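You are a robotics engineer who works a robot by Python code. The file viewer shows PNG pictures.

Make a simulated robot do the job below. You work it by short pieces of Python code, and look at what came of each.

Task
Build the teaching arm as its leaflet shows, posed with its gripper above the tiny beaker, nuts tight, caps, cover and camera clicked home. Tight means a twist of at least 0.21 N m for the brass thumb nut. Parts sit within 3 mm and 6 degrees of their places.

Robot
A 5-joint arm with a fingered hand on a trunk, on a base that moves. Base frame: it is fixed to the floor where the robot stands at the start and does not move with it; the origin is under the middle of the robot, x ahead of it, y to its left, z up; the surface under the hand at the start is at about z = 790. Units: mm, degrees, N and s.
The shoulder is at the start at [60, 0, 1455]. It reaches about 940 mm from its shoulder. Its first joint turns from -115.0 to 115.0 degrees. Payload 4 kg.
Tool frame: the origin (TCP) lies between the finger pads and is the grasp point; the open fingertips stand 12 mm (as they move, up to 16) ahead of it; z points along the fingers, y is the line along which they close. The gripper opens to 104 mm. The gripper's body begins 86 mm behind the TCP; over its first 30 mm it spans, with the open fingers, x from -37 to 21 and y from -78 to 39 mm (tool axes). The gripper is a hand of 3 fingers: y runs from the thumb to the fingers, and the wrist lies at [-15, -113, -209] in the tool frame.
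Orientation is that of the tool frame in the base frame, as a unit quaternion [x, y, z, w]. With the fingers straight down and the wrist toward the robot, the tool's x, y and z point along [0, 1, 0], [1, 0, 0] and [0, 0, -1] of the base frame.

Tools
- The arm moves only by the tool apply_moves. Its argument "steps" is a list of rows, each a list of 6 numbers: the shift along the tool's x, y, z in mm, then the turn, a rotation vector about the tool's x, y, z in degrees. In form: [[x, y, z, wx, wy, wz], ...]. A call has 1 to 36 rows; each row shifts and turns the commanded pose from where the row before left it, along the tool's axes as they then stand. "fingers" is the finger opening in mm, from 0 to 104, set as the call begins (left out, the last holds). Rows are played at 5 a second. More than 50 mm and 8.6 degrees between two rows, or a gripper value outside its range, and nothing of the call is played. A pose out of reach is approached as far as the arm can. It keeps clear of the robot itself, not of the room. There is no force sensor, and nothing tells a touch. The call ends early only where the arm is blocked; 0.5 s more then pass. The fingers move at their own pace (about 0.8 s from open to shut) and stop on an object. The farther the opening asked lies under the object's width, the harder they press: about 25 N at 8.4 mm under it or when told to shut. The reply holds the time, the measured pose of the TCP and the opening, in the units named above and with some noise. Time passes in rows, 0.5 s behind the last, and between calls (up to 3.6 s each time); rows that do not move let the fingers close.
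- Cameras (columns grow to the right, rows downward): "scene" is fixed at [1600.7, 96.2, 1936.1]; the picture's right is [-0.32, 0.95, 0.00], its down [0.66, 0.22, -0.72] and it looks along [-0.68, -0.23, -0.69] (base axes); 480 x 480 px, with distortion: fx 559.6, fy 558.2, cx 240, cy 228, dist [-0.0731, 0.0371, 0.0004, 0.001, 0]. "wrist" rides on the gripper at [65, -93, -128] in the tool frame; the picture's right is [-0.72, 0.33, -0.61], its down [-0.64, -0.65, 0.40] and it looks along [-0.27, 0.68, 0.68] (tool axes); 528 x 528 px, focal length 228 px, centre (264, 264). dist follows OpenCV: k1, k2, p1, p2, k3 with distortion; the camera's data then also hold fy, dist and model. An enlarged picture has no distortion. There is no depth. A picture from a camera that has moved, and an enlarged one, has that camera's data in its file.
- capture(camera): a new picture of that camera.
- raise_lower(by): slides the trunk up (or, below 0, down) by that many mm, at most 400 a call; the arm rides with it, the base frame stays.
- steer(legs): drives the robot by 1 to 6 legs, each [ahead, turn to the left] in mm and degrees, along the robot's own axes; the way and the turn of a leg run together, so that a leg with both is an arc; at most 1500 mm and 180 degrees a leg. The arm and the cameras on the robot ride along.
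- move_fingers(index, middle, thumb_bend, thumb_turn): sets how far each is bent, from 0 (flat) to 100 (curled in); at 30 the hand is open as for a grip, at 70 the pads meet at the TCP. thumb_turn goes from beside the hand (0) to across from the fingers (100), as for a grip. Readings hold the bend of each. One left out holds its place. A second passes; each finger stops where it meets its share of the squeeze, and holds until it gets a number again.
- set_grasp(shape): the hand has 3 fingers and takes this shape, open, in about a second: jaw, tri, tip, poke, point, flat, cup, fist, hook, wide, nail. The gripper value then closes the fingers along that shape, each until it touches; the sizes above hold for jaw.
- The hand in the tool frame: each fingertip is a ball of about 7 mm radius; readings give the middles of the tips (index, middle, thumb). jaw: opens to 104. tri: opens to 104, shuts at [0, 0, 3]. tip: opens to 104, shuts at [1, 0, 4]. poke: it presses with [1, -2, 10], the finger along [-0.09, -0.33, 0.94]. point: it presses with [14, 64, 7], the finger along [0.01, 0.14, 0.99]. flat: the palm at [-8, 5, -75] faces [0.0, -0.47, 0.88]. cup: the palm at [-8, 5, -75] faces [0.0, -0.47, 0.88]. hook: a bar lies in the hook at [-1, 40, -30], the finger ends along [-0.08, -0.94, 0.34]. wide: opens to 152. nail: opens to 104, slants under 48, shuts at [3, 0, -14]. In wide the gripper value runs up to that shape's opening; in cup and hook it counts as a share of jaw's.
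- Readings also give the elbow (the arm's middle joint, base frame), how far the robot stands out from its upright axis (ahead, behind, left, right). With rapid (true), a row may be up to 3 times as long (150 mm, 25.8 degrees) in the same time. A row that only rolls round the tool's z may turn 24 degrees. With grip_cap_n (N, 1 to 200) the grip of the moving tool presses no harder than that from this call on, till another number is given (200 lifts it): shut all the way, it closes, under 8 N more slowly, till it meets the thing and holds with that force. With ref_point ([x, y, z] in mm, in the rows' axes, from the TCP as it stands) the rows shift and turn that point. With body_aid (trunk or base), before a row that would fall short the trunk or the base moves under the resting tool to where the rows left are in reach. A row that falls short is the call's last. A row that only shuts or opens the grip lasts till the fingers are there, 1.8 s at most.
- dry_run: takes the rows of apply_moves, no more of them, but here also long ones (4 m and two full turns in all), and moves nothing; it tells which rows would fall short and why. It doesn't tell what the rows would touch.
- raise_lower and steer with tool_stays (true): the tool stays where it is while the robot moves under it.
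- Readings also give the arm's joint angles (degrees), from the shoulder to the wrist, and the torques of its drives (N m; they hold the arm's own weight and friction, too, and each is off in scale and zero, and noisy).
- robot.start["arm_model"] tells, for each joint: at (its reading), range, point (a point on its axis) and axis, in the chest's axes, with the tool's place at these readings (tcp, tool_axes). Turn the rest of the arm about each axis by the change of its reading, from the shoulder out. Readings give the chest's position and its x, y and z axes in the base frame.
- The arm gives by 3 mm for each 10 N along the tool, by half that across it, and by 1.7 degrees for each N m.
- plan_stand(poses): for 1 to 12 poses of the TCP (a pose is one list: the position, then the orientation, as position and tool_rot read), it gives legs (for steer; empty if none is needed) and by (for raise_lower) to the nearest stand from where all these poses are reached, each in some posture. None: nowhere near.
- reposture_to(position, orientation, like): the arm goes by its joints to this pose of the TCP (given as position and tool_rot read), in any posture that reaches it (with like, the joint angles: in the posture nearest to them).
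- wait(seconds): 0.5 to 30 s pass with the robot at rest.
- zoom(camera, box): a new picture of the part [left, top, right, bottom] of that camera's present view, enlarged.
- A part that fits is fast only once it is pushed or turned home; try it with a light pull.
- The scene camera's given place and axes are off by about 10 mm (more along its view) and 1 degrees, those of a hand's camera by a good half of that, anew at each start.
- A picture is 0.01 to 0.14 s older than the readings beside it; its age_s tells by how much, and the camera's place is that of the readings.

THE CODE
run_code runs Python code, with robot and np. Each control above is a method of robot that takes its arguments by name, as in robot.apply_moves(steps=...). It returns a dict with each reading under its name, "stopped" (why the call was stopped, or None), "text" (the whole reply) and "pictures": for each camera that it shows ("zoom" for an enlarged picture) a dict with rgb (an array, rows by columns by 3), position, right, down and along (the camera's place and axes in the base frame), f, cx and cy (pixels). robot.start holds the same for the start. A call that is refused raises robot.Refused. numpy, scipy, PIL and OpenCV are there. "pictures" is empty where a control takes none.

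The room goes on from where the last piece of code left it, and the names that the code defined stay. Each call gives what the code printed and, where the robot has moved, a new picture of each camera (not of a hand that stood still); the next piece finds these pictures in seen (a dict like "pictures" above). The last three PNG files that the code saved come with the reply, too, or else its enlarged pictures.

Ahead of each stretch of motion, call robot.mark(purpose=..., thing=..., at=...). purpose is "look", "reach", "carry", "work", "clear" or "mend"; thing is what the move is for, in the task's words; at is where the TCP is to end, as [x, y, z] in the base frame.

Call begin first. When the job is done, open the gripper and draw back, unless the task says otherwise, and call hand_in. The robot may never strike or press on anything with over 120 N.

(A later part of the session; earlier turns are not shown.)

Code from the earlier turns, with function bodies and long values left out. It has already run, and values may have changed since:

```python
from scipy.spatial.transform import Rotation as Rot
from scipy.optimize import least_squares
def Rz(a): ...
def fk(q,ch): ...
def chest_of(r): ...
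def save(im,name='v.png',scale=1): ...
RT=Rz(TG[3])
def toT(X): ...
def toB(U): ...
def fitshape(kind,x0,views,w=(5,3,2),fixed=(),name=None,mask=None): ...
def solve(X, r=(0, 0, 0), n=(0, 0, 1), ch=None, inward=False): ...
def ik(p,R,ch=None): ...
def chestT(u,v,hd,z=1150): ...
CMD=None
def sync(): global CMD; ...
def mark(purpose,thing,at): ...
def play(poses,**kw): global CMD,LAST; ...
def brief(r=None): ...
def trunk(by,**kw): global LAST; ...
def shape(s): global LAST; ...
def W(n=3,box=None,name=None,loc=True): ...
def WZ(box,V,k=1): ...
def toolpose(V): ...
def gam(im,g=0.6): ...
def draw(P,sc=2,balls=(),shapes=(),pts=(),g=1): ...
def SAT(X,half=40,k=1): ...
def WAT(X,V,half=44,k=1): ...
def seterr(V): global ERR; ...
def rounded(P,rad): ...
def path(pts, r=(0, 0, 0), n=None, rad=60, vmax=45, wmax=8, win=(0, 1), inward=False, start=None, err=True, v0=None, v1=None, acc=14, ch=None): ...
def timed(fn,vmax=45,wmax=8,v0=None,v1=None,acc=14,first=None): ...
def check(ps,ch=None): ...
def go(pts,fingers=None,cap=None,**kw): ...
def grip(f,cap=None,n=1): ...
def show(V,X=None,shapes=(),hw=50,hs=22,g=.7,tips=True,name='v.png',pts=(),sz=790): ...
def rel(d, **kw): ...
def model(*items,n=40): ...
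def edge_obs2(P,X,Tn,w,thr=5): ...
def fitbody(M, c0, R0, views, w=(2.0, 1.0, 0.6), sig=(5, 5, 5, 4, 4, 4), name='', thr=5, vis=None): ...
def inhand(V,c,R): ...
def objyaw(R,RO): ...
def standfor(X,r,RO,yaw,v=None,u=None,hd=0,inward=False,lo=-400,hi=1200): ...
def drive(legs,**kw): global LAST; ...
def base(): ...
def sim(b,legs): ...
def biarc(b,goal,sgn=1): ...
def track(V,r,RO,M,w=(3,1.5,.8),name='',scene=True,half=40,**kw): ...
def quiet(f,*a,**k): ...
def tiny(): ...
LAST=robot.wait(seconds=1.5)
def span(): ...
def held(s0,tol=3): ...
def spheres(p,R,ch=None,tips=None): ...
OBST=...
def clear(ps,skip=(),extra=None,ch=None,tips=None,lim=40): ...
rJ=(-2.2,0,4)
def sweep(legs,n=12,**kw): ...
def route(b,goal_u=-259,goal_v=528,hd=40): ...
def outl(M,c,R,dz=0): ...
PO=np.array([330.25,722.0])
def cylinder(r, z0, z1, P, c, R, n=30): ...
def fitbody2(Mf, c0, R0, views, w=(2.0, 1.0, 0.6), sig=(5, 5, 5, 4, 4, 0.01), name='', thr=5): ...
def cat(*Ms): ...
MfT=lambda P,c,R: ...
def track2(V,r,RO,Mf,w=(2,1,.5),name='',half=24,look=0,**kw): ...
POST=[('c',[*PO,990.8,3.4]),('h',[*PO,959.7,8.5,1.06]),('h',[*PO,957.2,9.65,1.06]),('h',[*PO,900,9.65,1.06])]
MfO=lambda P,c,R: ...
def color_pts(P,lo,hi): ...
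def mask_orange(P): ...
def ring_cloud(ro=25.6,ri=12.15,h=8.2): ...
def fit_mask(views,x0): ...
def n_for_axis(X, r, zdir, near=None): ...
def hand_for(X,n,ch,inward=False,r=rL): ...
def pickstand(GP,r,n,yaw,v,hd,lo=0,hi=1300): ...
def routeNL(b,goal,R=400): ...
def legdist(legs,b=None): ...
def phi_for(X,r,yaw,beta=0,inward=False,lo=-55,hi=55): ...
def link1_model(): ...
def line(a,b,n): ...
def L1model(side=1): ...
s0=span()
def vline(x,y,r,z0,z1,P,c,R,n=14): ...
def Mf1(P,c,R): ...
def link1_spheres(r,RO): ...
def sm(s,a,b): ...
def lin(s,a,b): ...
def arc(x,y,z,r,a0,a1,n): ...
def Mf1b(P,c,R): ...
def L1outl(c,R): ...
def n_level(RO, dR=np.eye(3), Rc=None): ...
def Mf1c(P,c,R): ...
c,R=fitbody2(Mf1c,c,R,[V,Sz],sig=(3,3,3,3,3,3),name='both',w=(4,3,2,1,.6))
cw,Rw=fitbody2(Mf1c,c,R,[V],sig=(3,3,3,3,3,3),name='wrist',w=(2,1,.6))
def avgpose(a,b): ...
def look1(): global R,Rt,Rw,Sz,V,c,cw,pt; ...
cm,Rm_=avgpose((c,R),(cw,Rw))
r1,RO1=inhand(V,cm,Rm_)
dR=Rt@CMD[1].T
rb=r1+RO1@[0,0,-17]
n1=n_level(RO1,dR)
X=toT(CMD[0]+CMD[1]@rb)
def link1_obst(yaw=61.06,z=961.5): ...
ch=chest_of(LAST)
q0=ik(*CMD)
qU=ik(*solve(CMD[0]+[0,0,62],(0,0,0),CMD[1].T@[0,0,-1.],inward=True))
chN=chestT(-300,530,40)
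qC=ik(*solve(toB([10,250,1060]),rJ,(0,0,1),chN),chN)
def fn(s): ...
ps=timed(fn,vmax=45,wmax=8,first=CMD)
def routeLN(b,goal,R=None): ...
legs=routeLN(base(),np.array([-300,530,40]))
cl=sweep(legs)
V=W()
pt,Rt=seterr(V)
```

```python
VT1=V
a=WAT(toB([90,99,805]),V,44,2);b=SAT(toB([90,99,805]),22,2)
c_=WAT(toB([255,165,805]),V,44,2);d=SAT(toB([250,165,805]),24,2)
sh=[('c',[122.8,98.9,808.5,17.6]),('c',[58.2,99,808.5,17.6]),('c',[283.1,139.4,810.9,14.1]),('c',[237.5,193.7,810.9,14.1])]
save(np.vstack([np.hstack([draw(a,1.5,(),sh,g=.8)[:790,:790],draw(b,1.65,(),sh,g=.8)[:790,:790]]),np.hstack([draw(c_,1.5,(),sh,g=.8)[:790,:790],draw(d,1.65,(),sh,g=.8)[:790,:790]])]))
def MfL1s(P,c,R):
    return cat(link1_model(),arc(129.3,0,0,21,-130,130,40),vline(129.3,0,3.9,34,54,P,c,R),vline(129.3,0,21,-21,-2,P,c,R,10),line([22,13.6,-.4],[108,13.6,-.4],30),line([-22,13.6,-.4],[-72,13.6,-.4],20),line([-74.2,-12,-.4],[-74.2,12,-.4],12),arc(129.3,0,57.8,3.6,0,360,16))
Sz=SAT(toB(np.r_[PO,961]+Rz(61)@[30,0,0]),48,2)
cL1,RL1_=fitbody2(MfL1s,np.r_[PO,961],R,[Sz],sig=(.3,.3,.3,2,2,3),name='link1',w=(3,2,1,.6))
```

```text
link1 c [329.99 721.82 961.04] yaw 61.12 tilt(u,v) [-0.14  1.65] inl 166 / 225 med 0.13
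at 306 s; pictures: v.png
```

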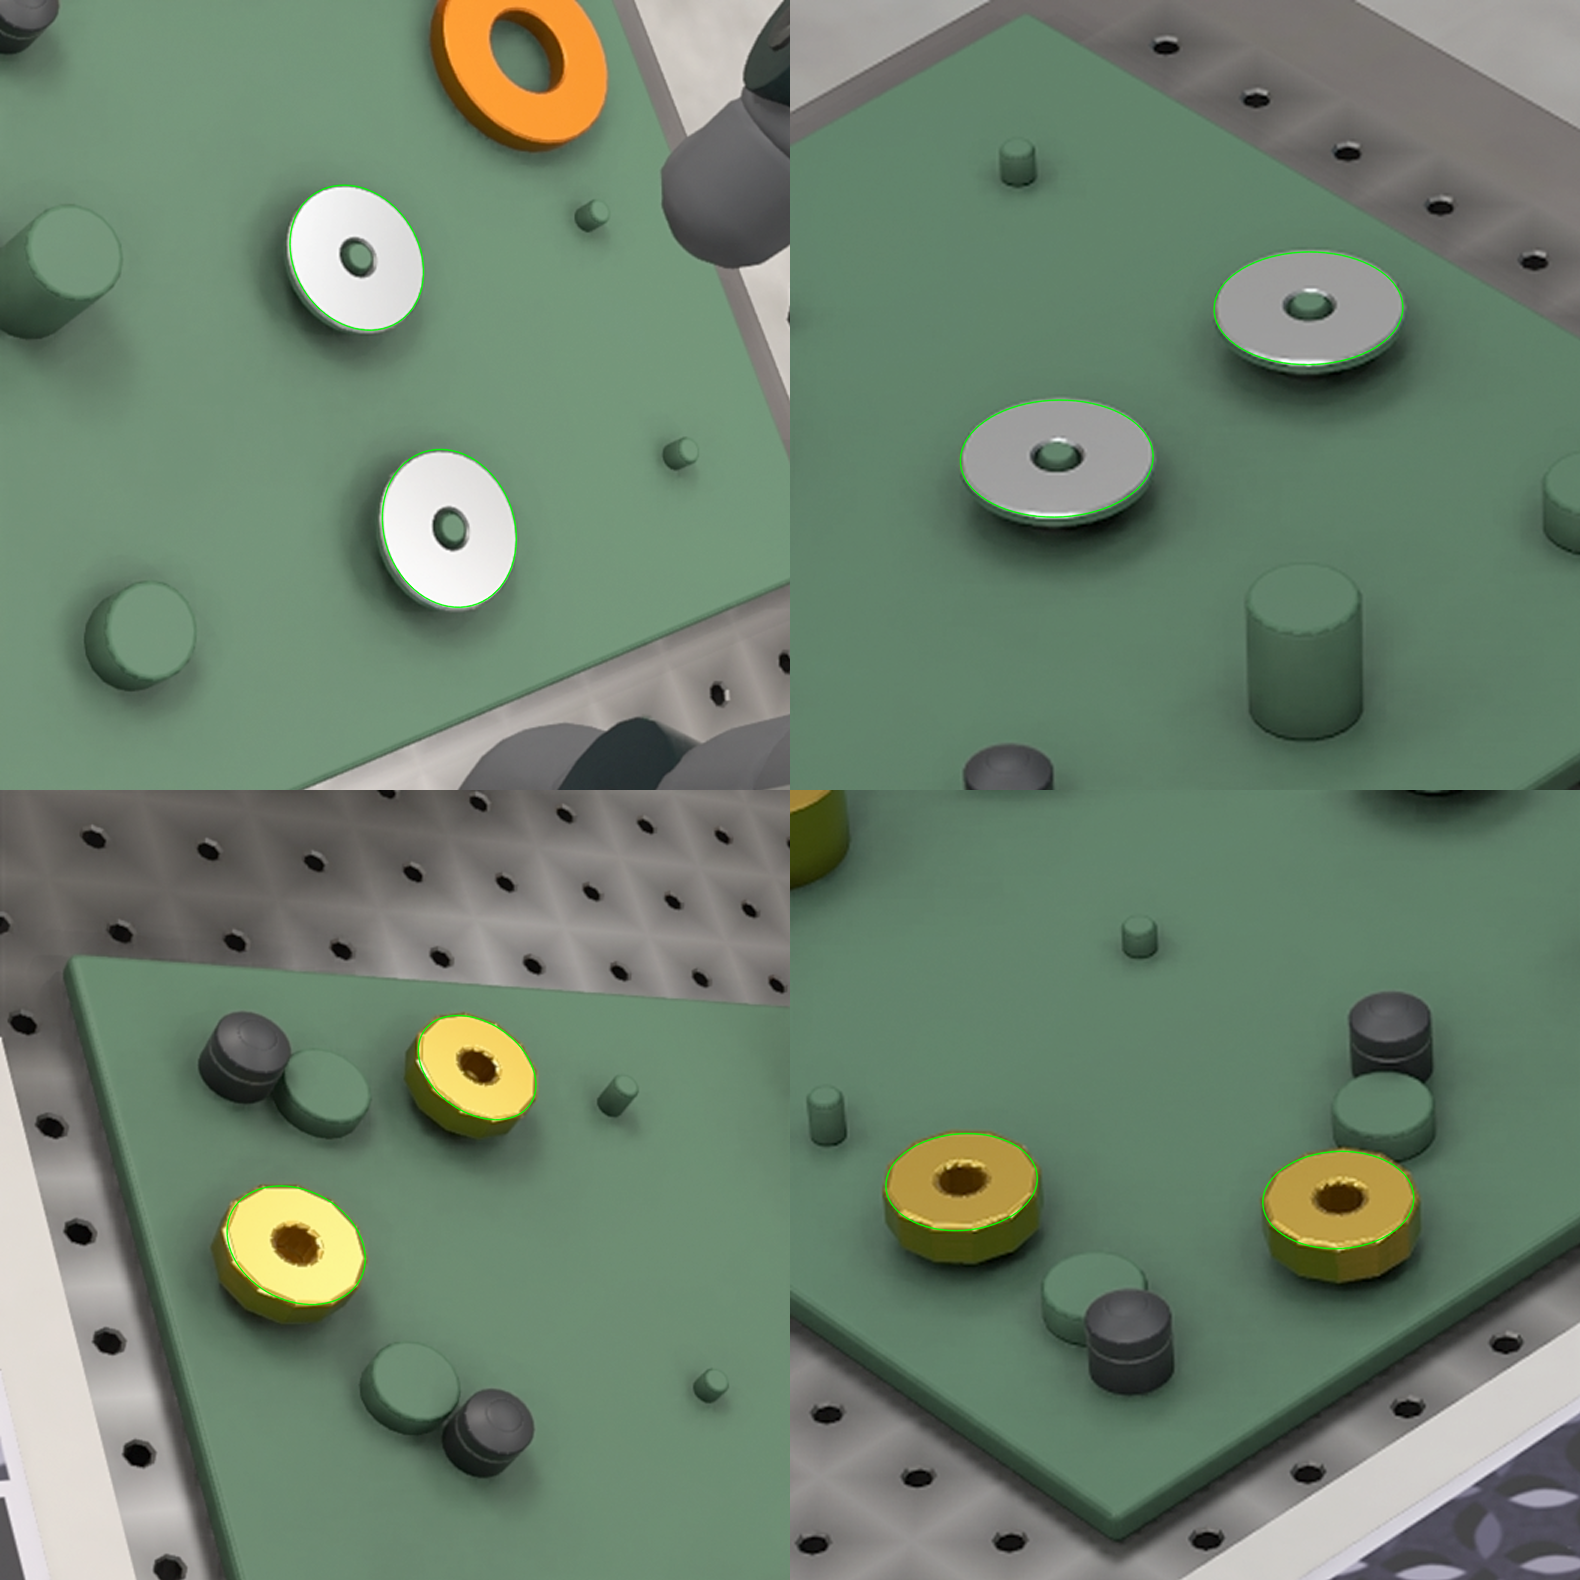

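```python
OBST.update({'pegT':(133,173,797,827,11),'pegS':(60,173,797,807,11),'wA':(122.8,98.9,797,808.5,17.6),'nutA':(283.1,139.4,797,811,14.5),'nutB':(237.5,193.7,797,811,14.5),'capA':(193.3,160.8,797,812.3,8),'capB':(287.3,190,797,812.3,8),'stubA':(207,173,797,804,9.5),'stubB':(281,173,797,804,9.5),'cw':(231.5,22.4,797,817,15.5),'orA':(168.1,24.2,797,805,25.5)})
WB=np.array([58.2,99.0,808.5]);rW=np.array([-1.5,-1.5,3.8])
mark('reach','steel washer',toB(WB+[0,0,3]))
ps=path([WB+[-3,15,110],WB+[0,0,32]],r=rW,n=(0,0,1),rad=90);check(ps);clear(ps)
play(ps);brief()
V=W();pt,Rt=seterr(V)
Wz=WAT(toB(WB),V,45,2);Sz=SAT(toB(WB),14,2)
x=fitshape('c',[*WB,17.6],[Wz,Sz],name='washer',w=(12,6,3))
xh=fitshape('c',[*x[:3],4.8],[Wz,Sz],name='hole',w=(6,3))
print('tips',[toT(pt+Rt@np.array(t)) for t in LAST['fingertips']],'r',toT(pt+Rt@rW))
show(V,WB+[0,0,10],[('c',x),('c',xh)],hw=75,hs=22);
```

```text
rows 10 q range [ 92.35  -2.82 111.22 -13.42  -0.41] [100.99  45.19 136.67   9.06  -0.01] ok
clear {'wA': (35, 10, 10)}
t 309 T [ 61.82  99.18 845.5 ] gap 46.6 q [100.7  45.  111.2 -13.2   0.1] yawT -59.5 tips [[5.2, 29.9, 4.3], [-11.0, 29.8, 2.8], [-0.3, -30.7, 3.2]] bend [52.0, 53.0, 53.0, 100.0]
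   meas-cmd (T) [2.92 0.86 1.32] rot [0.1  0.05 0.09] tq [ -0.09 -25.18  -3.73  -0.58  -0.06]
locate n 15 rms 1.03 shift(T) [0.69 0.59 0.34] rot [-0.14 -0.22  0.18]
true T [ 62.67  99.2  845.98] ERR(T) [3.77 0.89 1.8 ] rot err(T) [ 0.26 -0.19  0.21]
washer [ 57.67  98.41 807.52  17.4 ] n 104 med 0.28
hole [ 57.82  99.27 808.83   4.99] n 141 med 0.26
tips [array([ 82.39,  76.14, 841.64]), array([ 68.39,  67.97, 843.05]), array([ 46.79, 125.49, 842.85])] r [ 60.63  99.75 842.17]
at 309 s; pictures: scene, wrist, v.png
```

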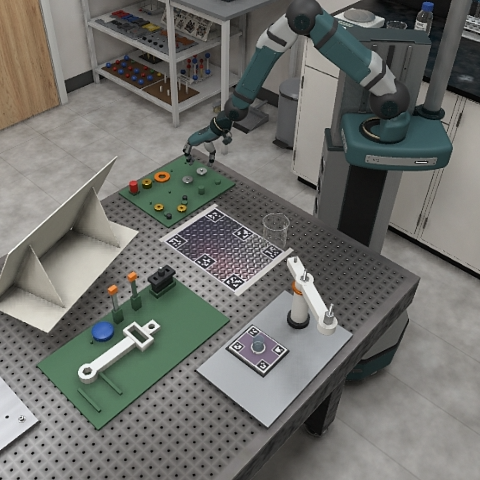

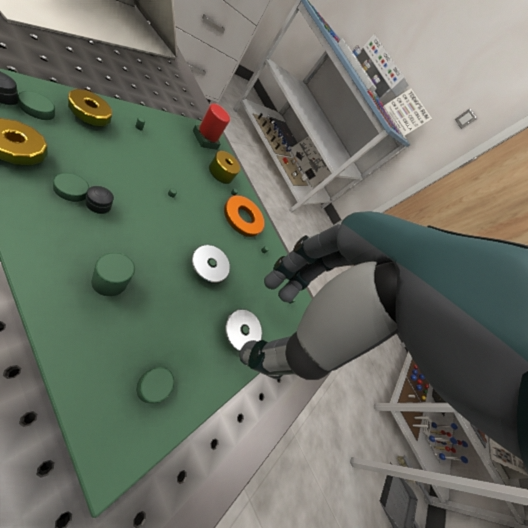

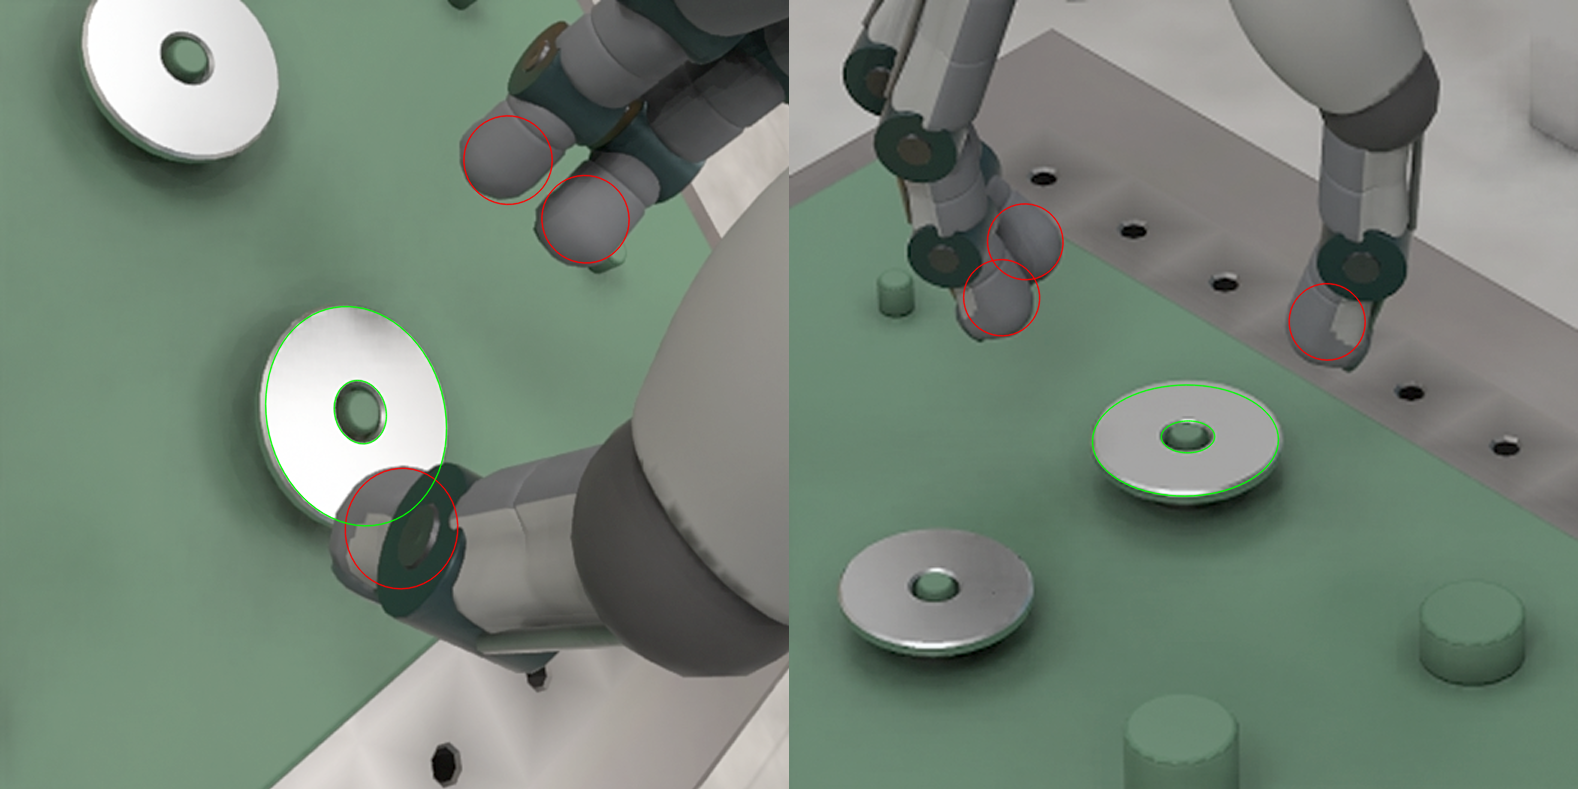

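```python
WB=np.array([57.9,99.1,808.6])
rel([-2.0,-0.5,-35.0],r=rW,vmax=14,v1=3);brief()
V=W();pt,Rt=seterr(V)
Wz=WAT(toB(WB),V,45,2);Sz=SAT(toB(WB),14,2)
xh=fitshape('c',[*WB,4.9],[Wz,Sz],name='hole',w=(12,6,3))
print('tips',[toT(pt+Rt@np.array(t)) for t in LAST['fingertips']],'r',toT(pt+Rt@rW))
show(V,WB+[0,0,3],[('c',[*WB,17.6]),('c',xh)],hw=70,hs=18);
```

```text
t 310 T [ 58.38  97.8  809.4 ] gap 46.5 q [101.   50.2 109.5 -16.7  -0.1] yawT -59.6 tips [[5.2, 29.9, 4.3], [-11.0, 29.8, 2.8], [-0.3, -30.7, 3.2]] bend [52.0, 53.0, 53.0, 100.0]
   meas-cmd (T) [ 1.49 -0.01  0.22] rot [-0.05  0.1   0.2 ] tq [  0.15 -25.63  -3.46  -0.53  -0.08]
locate n 6 rms 1.40 shift(T) [ 2.45  0.97 -0.91] rot [-0.39  0.12 -0.77]
true T [ 60.49  98.81 809.54] ERR(T) [3.6  1.   0.36] rot err(T) [-0.08  0.8   0.53]
hole [ 58.55  99.82 809.66   5.  ] n 92 med 0.22
tips [array([ 80.18,  75.76, 805.  ]), array([ 66.22,  67.57, 806.7 ]), array([ 44.51, 125.05, 806.53])] r [ 58.38  99.33 805.77]
at 310 s; pictures: scene, wrist, v.png
```

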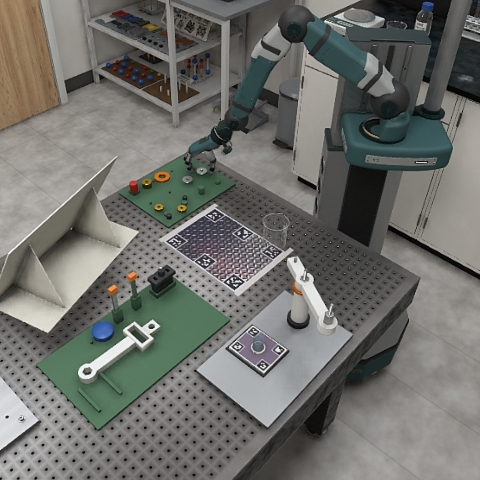

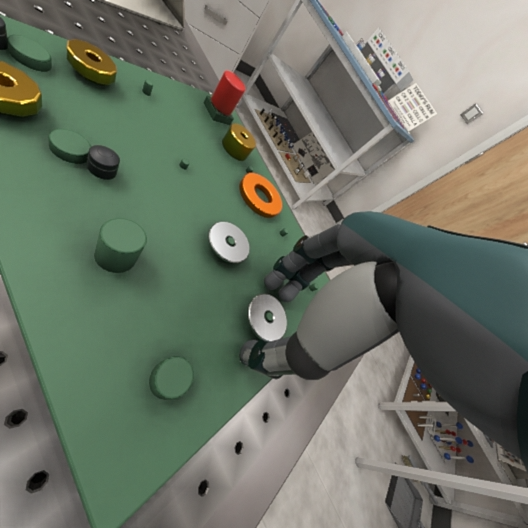

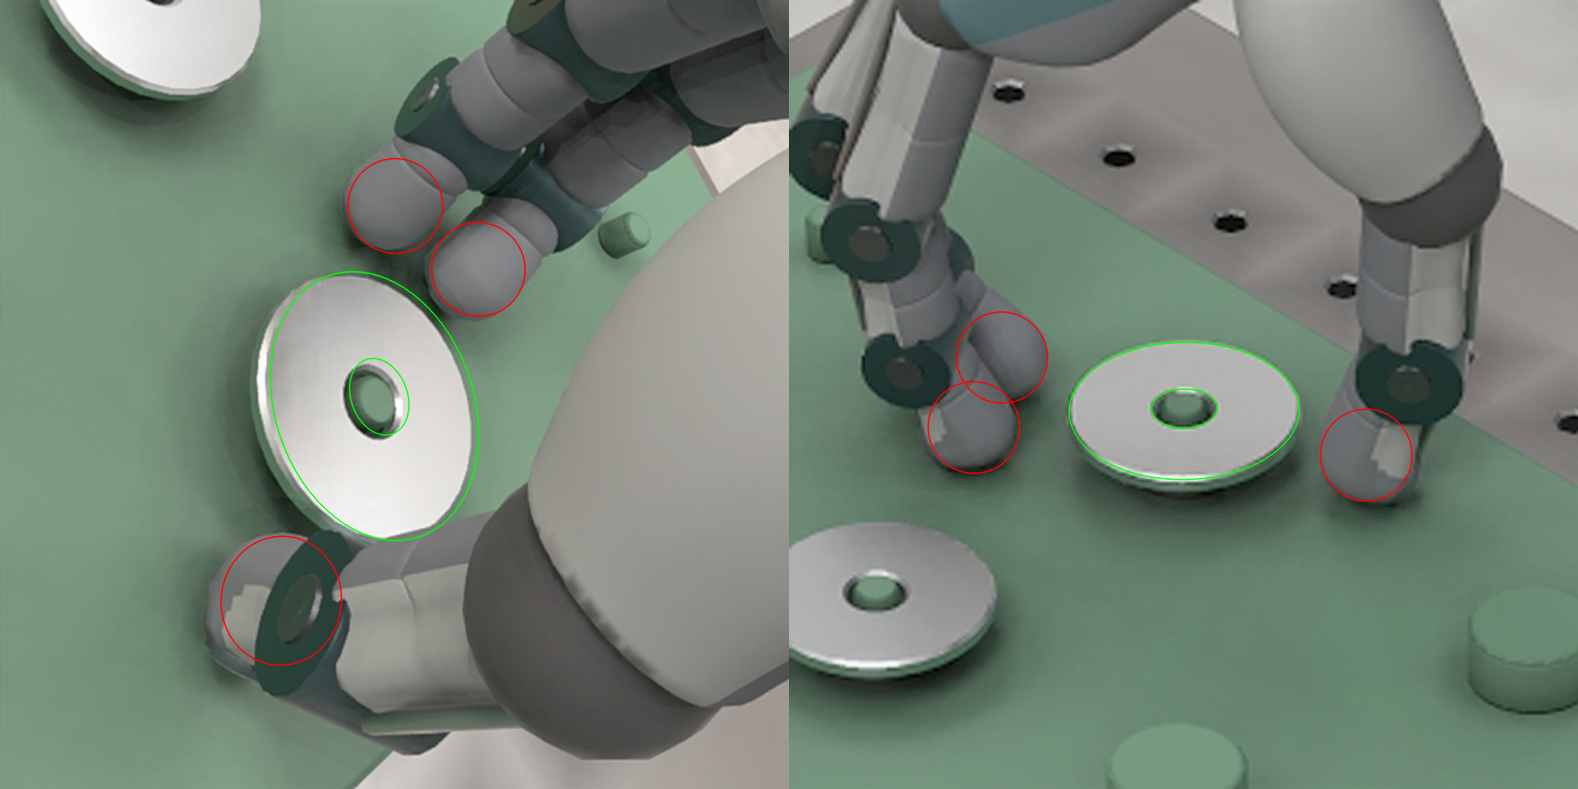

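```python
def Wsh(shift,rot=(0,0,0)):
    # wrist mosaic placed by the joint readings plus a known offset (table axes)
    Q=W(loc=False);Q=dict(Q);Q['position']=Q['position']+RT@np.array(shift,float);return Q
MW=model(('c',[0,0,0,17.5]),('c',[0,0,0,4.95]),n=72)
grip(0,5,n=3);brief();s0=span()
mark('carry','steel washer',toB([*PO,972]))
rel([0,0,25],r=rW,vmax=10,v0=3);brief()
V=Wsh([.7,.6,.3]);pt,Rt=toolpose(V)
rw=np.array([-1.5,-1.5,1.3]);ROw=np.diag([1,-1,-1.])
def MfW(P,c,R): return MW
c,R,rw,ROw=track2(V,rw,ROw,MfW,w=(4,2,1,.5),half=16,name='washer')
show(V,c,outl(MW,c,R),hw=70,hs=18);print(span(),s0)
```

```text
t 311 T [ 59.63  99.21 811.4 ] gap 27.6 q [101.   50.2 109.5 -16.6  -0.2] yawT -59.6 tips [[6.4, 21.0, 4.0], [-11.2, 19.4, 5.2], [-0.4, -26.3, 2.9]] bend [59.0, 60.0, 58.0, 100.0]
   meas-cmd (T) [2.73 1.4  2.22] rot [-0.05  0.1   0.2 ] tq [ -0.52 -24.56  -2.45  -0.37  -0.04]
t 312 T [ 57.99 100.46 835.7 ] gap 28.7 q [101.   46.3 111.3 -14.6  -0.2] yawT -59.6 tips [[6.1, 19.7, 4.2], [-11.3, 19.5, 2.8], [0.5, -23.9, 3.3]] bend [60.0, 60.0, 59.0, 100.0]
   meas-cmd (T) [1.1  2.66 1.52] rot [-0.05  0.1   0.2 ] tq [ -0.26 -25.92  -3.76  -0.56  -0.03]
washer c [ 56.72  99.3  834.16] yaw 30.59 tilt(u,v) [2.02 0.13] inl 137 / 189 med 0.12
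   in hand [-2.6  -1.12  1.37] up [  1.76   1.09 -57.26] moved [-1.1   0.38  0.07]
43.599999999999994 47.3
at 312 s; pictures: scene, wrist, v.png
```

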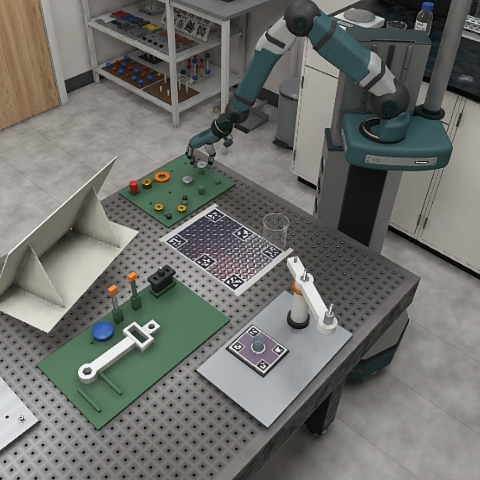

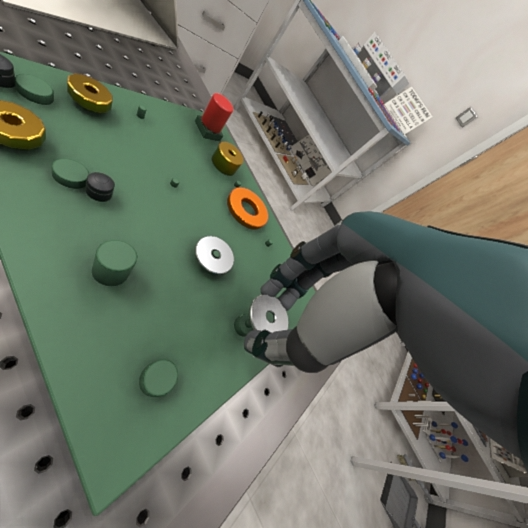

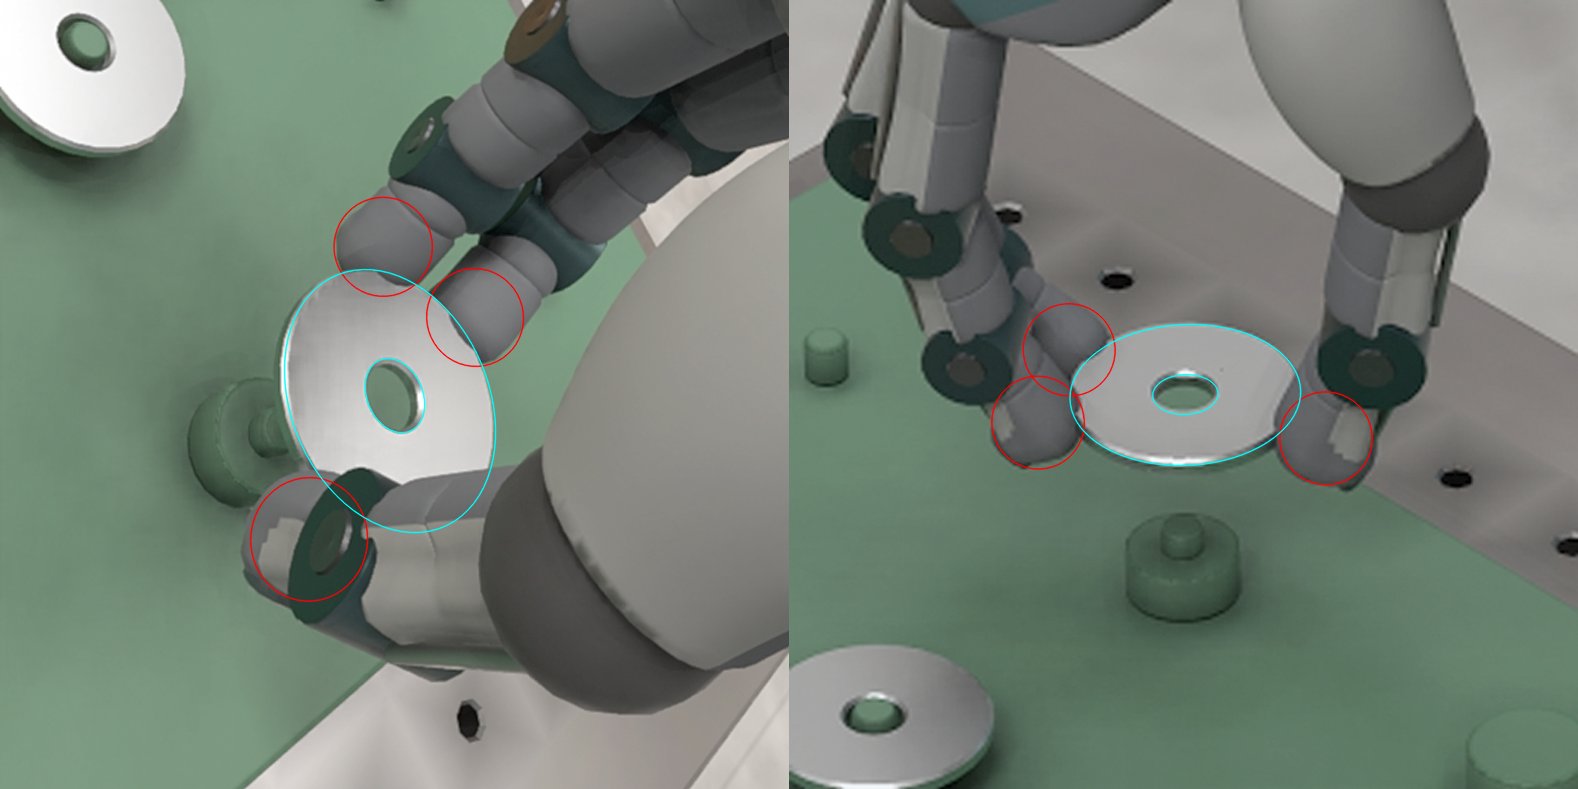

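```python
s0=span();ERR=RT@np.array([0,-1.,0.])
nW=-ROw[:,2]
ps=path([[75,150,930],[270,590,1025],[*PO,1022],[*PO,1003]],r=rw,n=nW,rad=110,vmax=42);check(ps);clear(ps,extra=[[*rw,18]],lim=30)
print([toT(p+R_@rw).round(0) for p,R_ in ps[-8:]])
play(ps);brief();held(s0)
V=W();pt,Rt=seterr(V)
c,R,rw,ROw=track2(V,rw,ROw,MfW,w=(3,2,1,.5),half=16,name='washer',look=-8)
show(V,c+[0,0,-8],outl(MW,c,R)+POST,hw=70,hs=18);print(span(),s0)
```

```text
rows 22 q range [ 27.77  12.58 106.93 -14.49  -0.  ] [101.2   46.63 133.69   8.38   2.85] ok
clear {'post': (25, 22, 35), 'stud': (-6, 22, 35), 'L1_-30': (26, 22, 35), 'L1_-15': (24, 22, 35), 'L1_0': (24, 22, 35), 'L1_15': (24, 22, 35), 'L1_30': (26, 22, 35), 'L1hub': (24, 22, 35), 'L1pin': (28, 18, 35)}
[array([ 254.,  554., 1015.]), array([ 270.,  591., 1020.]), array([ 287.,  628., 1023.]), array([ 304.,  665., 1023.]), array([ 319.,  698., 1020.]), array([ 327.,  716., 1015.]), array([ 330.,  723., 1009.]), array([ 330.,  723., 1003.])]
t 317 T [ 334.49  727.7  1004.5 ] gap 27.4 q [ 27.6  27.9 106.8   7.    2.9] yawT 11.4 tips [[5.5, 19.0, 3.7], [-11.3, 19.5, 2.8], [0.5, -23.9, 3.3]] bend [61.0, 60.0, 59.0, 100.0]
   meas-cmd (T) [3.68 1.98 0.03] rot [ 0.14 -0.24  0.1 ] tq [ -0.56 -22.88  -5.29  -0.66   0.03]
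locate n 107 rms 0.35 shift(T) [-1.96 -1.17 -0.68] rot [-0.05  0.03 -0.07]
true T [ 331.91  725.43 1004.99] ERR(T) [ 1.09 -0.29  0.52] rot err(T) [ 0.12 -0.32  0.22]
washer c [ 330.69  722.69 1004.79] yaw 101.57 tilt(u,v) [ 0.78 -2.78] inl 101 / 130 med 0.09
   in hand [-2.44 -1.75  0.07] up [ -1.07   1.63 -57.27] moved [ 0.15 -0.63 -1.3 ]
42.9 43.599999999999994
at 317 s; pictures: scene, wrist, v.png
```

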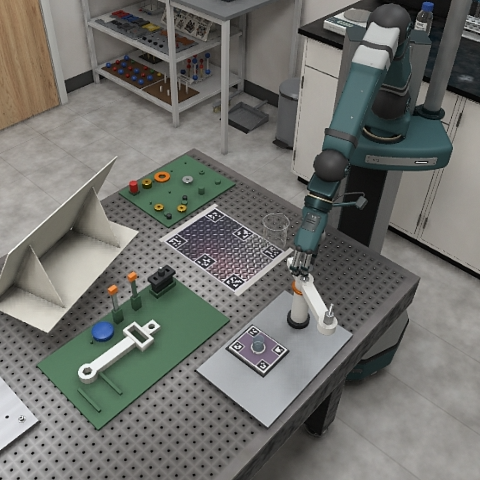

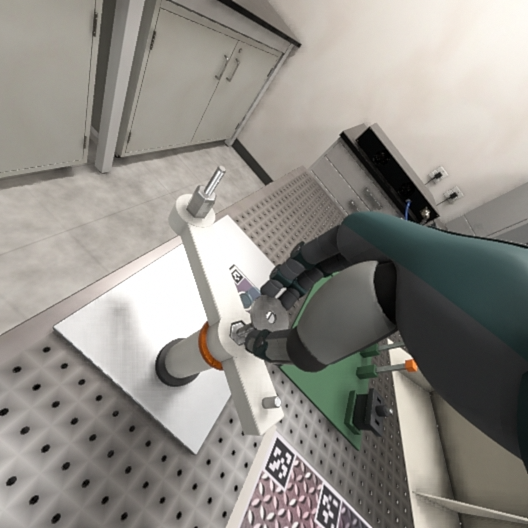

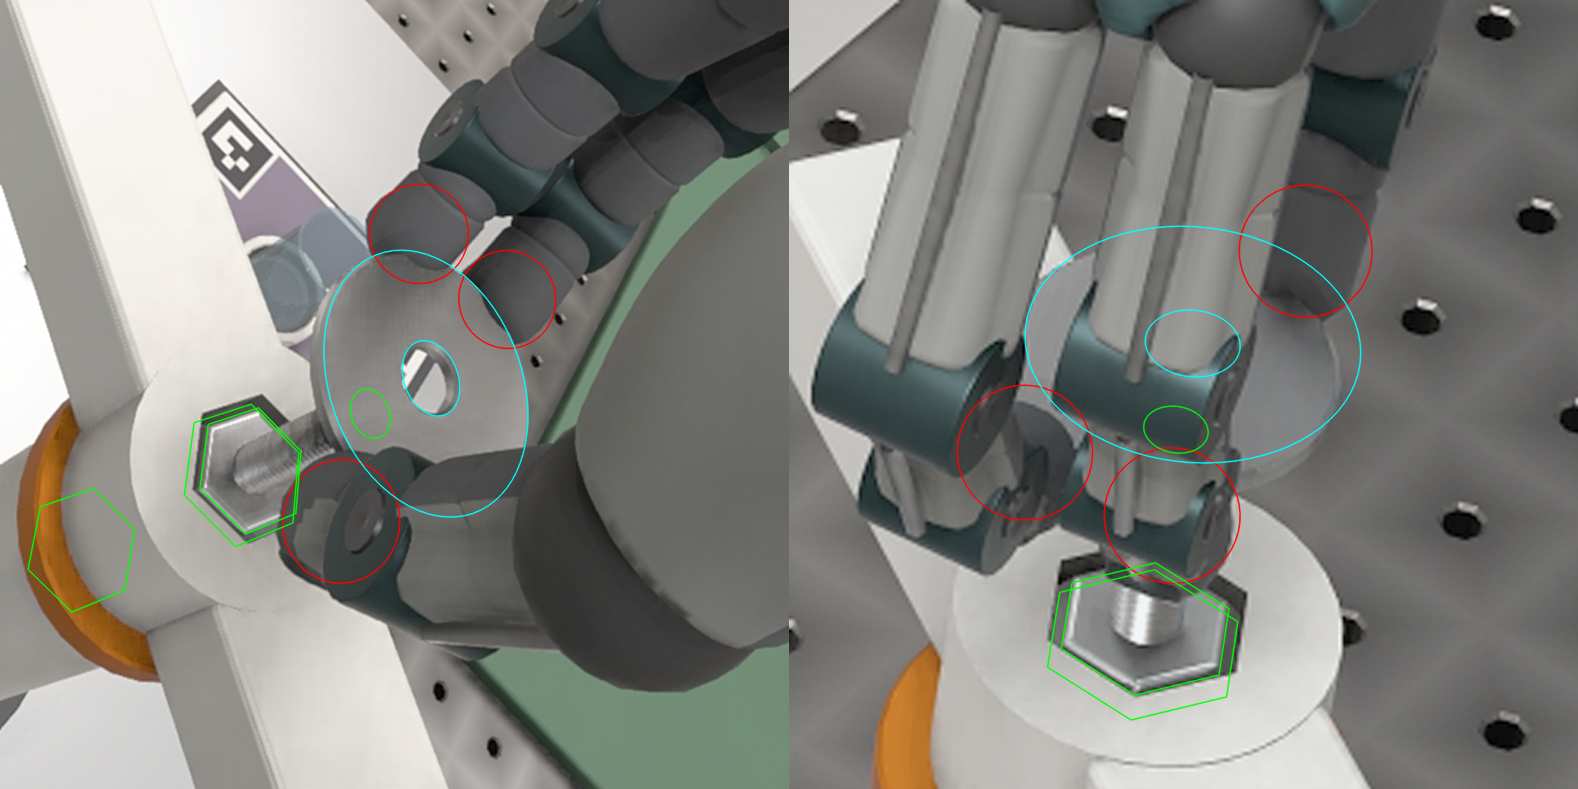

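```python
r_prev=np.array([-2.6,-1.12,1.37]);RO_prev=Rot.align_vectors([[1.76,1.09,-57.26]],[[0,0,-1]])[0].as_matrix()@np.diag([1,-1,-1.])
c0=toT(pt+Rt@r_prev);R0=RT.T@Rt@RO_prev;print(c0)
Wz=WAT(toB(c0),V,32,3);Sz=SAT(toB(c0),12,3)
def stretch(P,lo=2,hi=85):
    Q=dict(P);a=P['rgb'].astype(float);l,h=np.percentile(a,[lo,hi]);Q['rgb']=np.clip((a-l)/(h-l)*255,0,255).astype(np.uint8);return Q
Wz2,Sz2=stretch(Wz),stretch(Sz)
save(np.vstack([np.hstack([draw(Wz2,1.5,g=.8)[:790,:790],draw(Sz2,1.65,g=.8)[:790,:790]]),np.hstack([draw(Wz2,1.5,(),outl(MW,c0,R0)+outl(MW,c0,R0,-2.7)+POST,g=.8)[:790,:790],draw(Sz2,1.65,(),outl(MW,c0,R0)+outl(MW,c0,R0,-2.7)+POST,g=.8)[:790,:790]])]))
```

```text
[ 331.36  722.71 1003.51]
at 317 s; pictures: v.png
```

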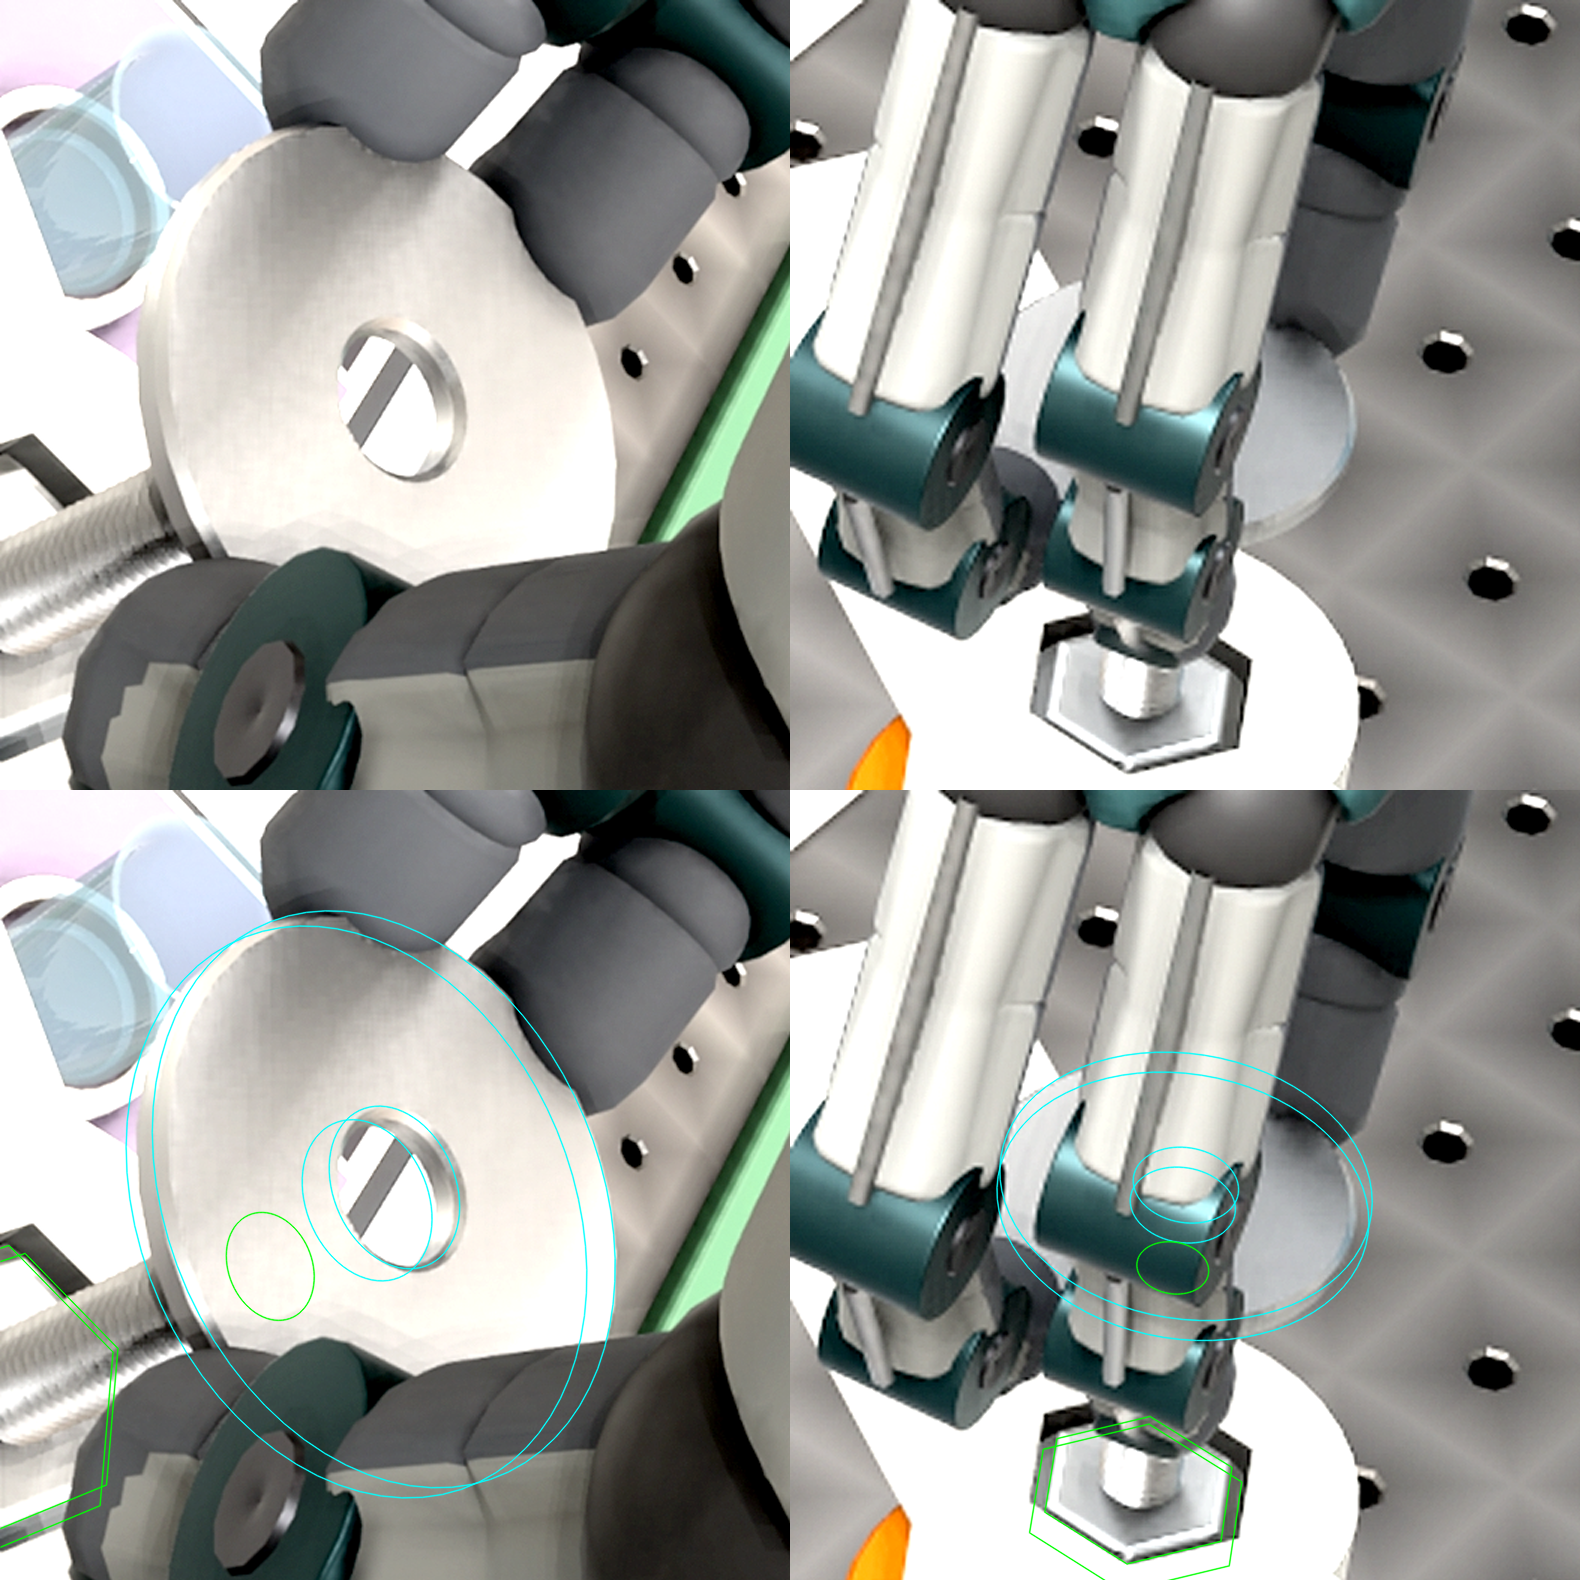

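```python
def disc_model(rad,th,rh,n=40,bev=.3):
    def Mf(P,c,R):
        o=R.T@(toT(P['position'])-c);a=np.degrees(np.arctan2(o[1],o[0]))
        return cat(arc(0,0,-bev*.5,rad-bev*.5,a+85,a+275,n),arc(0,0,-th+bev*.5,rad-bev*.5,a-80,a+80,n),arc(0,0,0,rh,0,350,n*2//3))
    return Mf
MfW=disc_model(17.6,2.7,4.8)
d=c0-toT(V['position']);d/=np.linalg.norm(d)
for k in (1,2,3):
    c,R=fitbody2(MfW,c0+k*d,R0,[Wz2,Sz2],w=(1.2,.8,.4),sig=(3,3,3,3,3,.01),name='k%d'%k,thr=3)
xh=fitshape('h',[*PO,959.7,8.3,1.06],[stretch(WAT(toB([*PO,960]),V,22,2),2,98),stretch(SAT(toB([*PO,960]),10,2),2,98)],name='hex',w=(8,5,3),fixed=(4,))
save(np.hstack([draw(Wz2,1.5,(),outl(MW,c,R)+outl(MW,c,R,-2.7)+[('h',xh)],g=.8)[:790,:790],draw(Sz2,1.65,(),outl(MW,c,R)+outl(MW,c,R,-2.7)+[('h',xh)],g=.8)[:790,:790]]));print(inhand(V,c,R)[0])
```

```text
k1 c [ 332.37  721.63 1002.38] yaw 101.59 tilt(u,v) [-1.74 -1.4 ] inl 109 / 132 med 0.13
k2 c [ 332.42  721.76 1002.44] yaw 101.59 tilt(u,v) [-1.31 -0.98] inl 103 / 141 med 0.15
k3 c [ 332.8   721.94 1002.24] yaw 101.59 tilt(u,v) [0.89 1.43] inl 97 / 143 med 0.19
hex [329.86 721.43 959.92   8.45   1.06] n 87 med 0.4
[-3.69  0.11  2.64]
at 317 s; pictures: v.png
```

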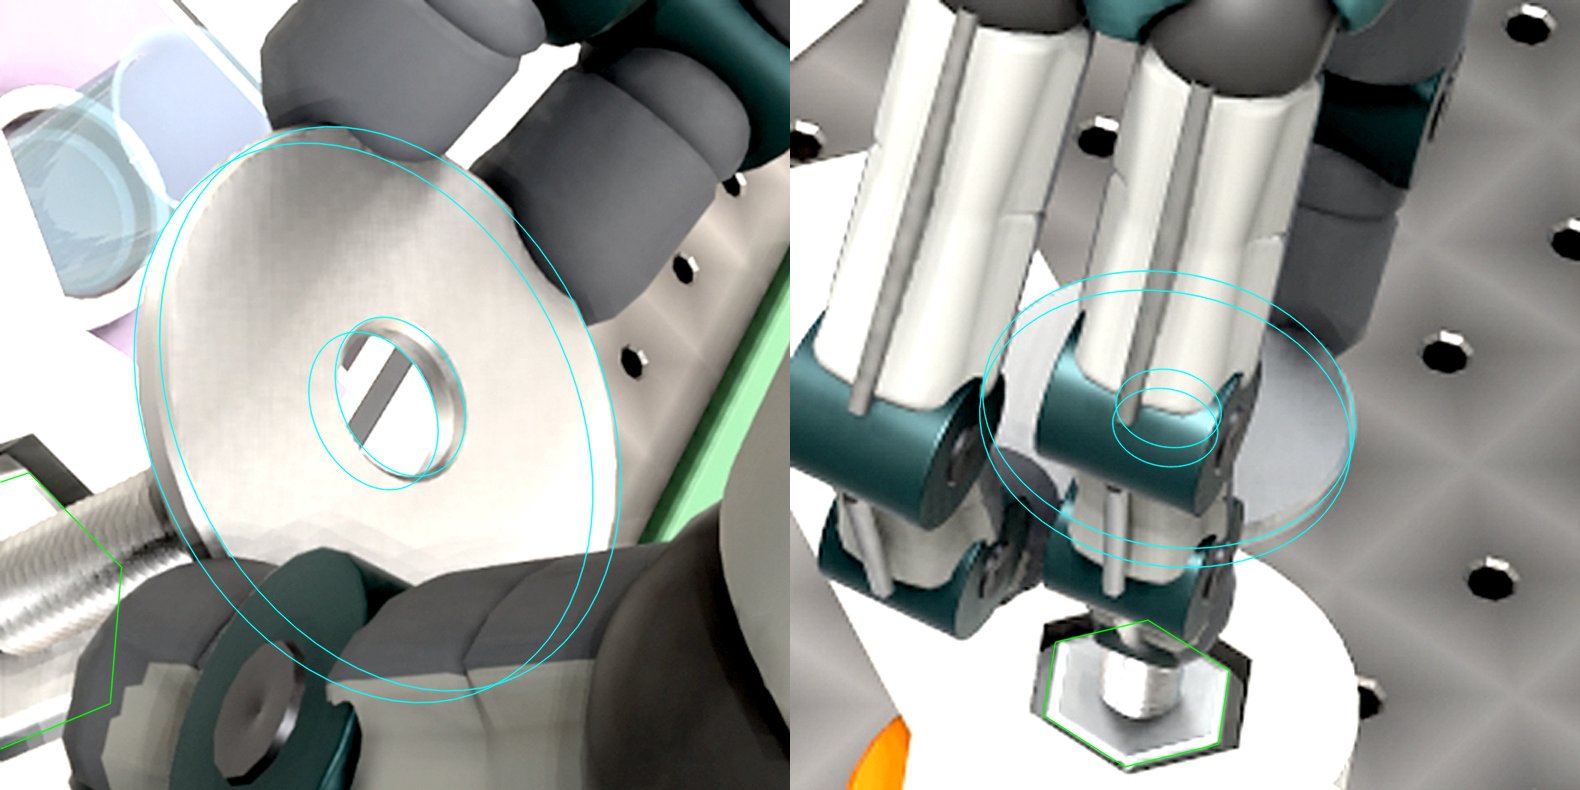

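```python
rw,ROw=inhand(V,np.array([332.1,721.55,1002.6]),R0)
rel([[-2.1,0,-3],[-2.1,0,-7.6]],r=rw,vmax=4,v0=3,v1=2,rad=2);brief();held(s0)
def lookdisc(Mf,r,RO,Mo,th,half=32,hs=12,sh=(),w=(1.5,1,.5),V_=None,st=(2,85),sig=(3,3,3,3,3,.01)):
    global V,pt,Rt,Wz2,Sz2
    V=W() if V_ is None else V_;pt,Rt=seterr(V);c0=toT(pt+Rt@r);R0=RT.T@Rt@RO;print('rigid',c0)
    Wz2=stretch(WAT(toB(c0),V,half,3),*st);Sz2=stretch(SAT(toB(c0),hs,3),*st)
    c,R=fitbody2(Mf,c0,R0,[Wz2,Sz2],w=w,sig=sig,name='fit',thr=3);r2,R2=inhand(V,c,R);print('in hand',r2,'moved',r2-r)
    S=outl(Mo,c,R)+outl(Mo,c,R,-th)[:1]+list(sh)
    save(np.hstack([draw(Wz2,1.5,(),S,g=.8)[:790,:790],draw(Sz2,1.65,(),S,g=.8)[:790,:790]]))
    return c,R,r2,R2
c,R,_,_=lookdisc(MfW,rw,ROw,MW,2.7,sh=[('c',[329.9,721.5,990.8,3.0]),('h',[329.9,721.5,959.8,8.4,1.06])])
```

```text
t 318 T [330.81 729.16 998.2 ] gap 27.4 q [ 27.5  28.3 107.5   5.9   3. ] yawT 11.5 tips [[5.5, 19.0, 3.7], [-11.3, 19.5, 2.8], [0.5, -23.9, 3.3]] bend [61.0, 60.0, 59.0, 100.0]
   meas-cmd (T) [2.1  3.44 1.33] rot [ 0.14 -0.24  0.12] tq [ -0.03 -23.23  -4.98  -0.7    0.01]
locate n 105 rms 0.22 shift(T) [-2.26 -1.91 -0.87] rot [ 0.05 -0.07 -0.09]
true T [329.29 726.32 997.66] ERR(T) [0.58 0.6  0.79] rot err(T) [ 0.18 -0.27  0.2 ]
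rigid [329.48 722.44 995.27]
fit c [329.55 722.52 995.11] yaw 101.64 tilt(u,v) [-1.6  -1.39] inl 99 / 141 med 0.14
in hand [-3.86 -0.56  2.41] moved [0.05 0.09 0.16]
at 318 s; pictures: scene, wrist, v.png
```

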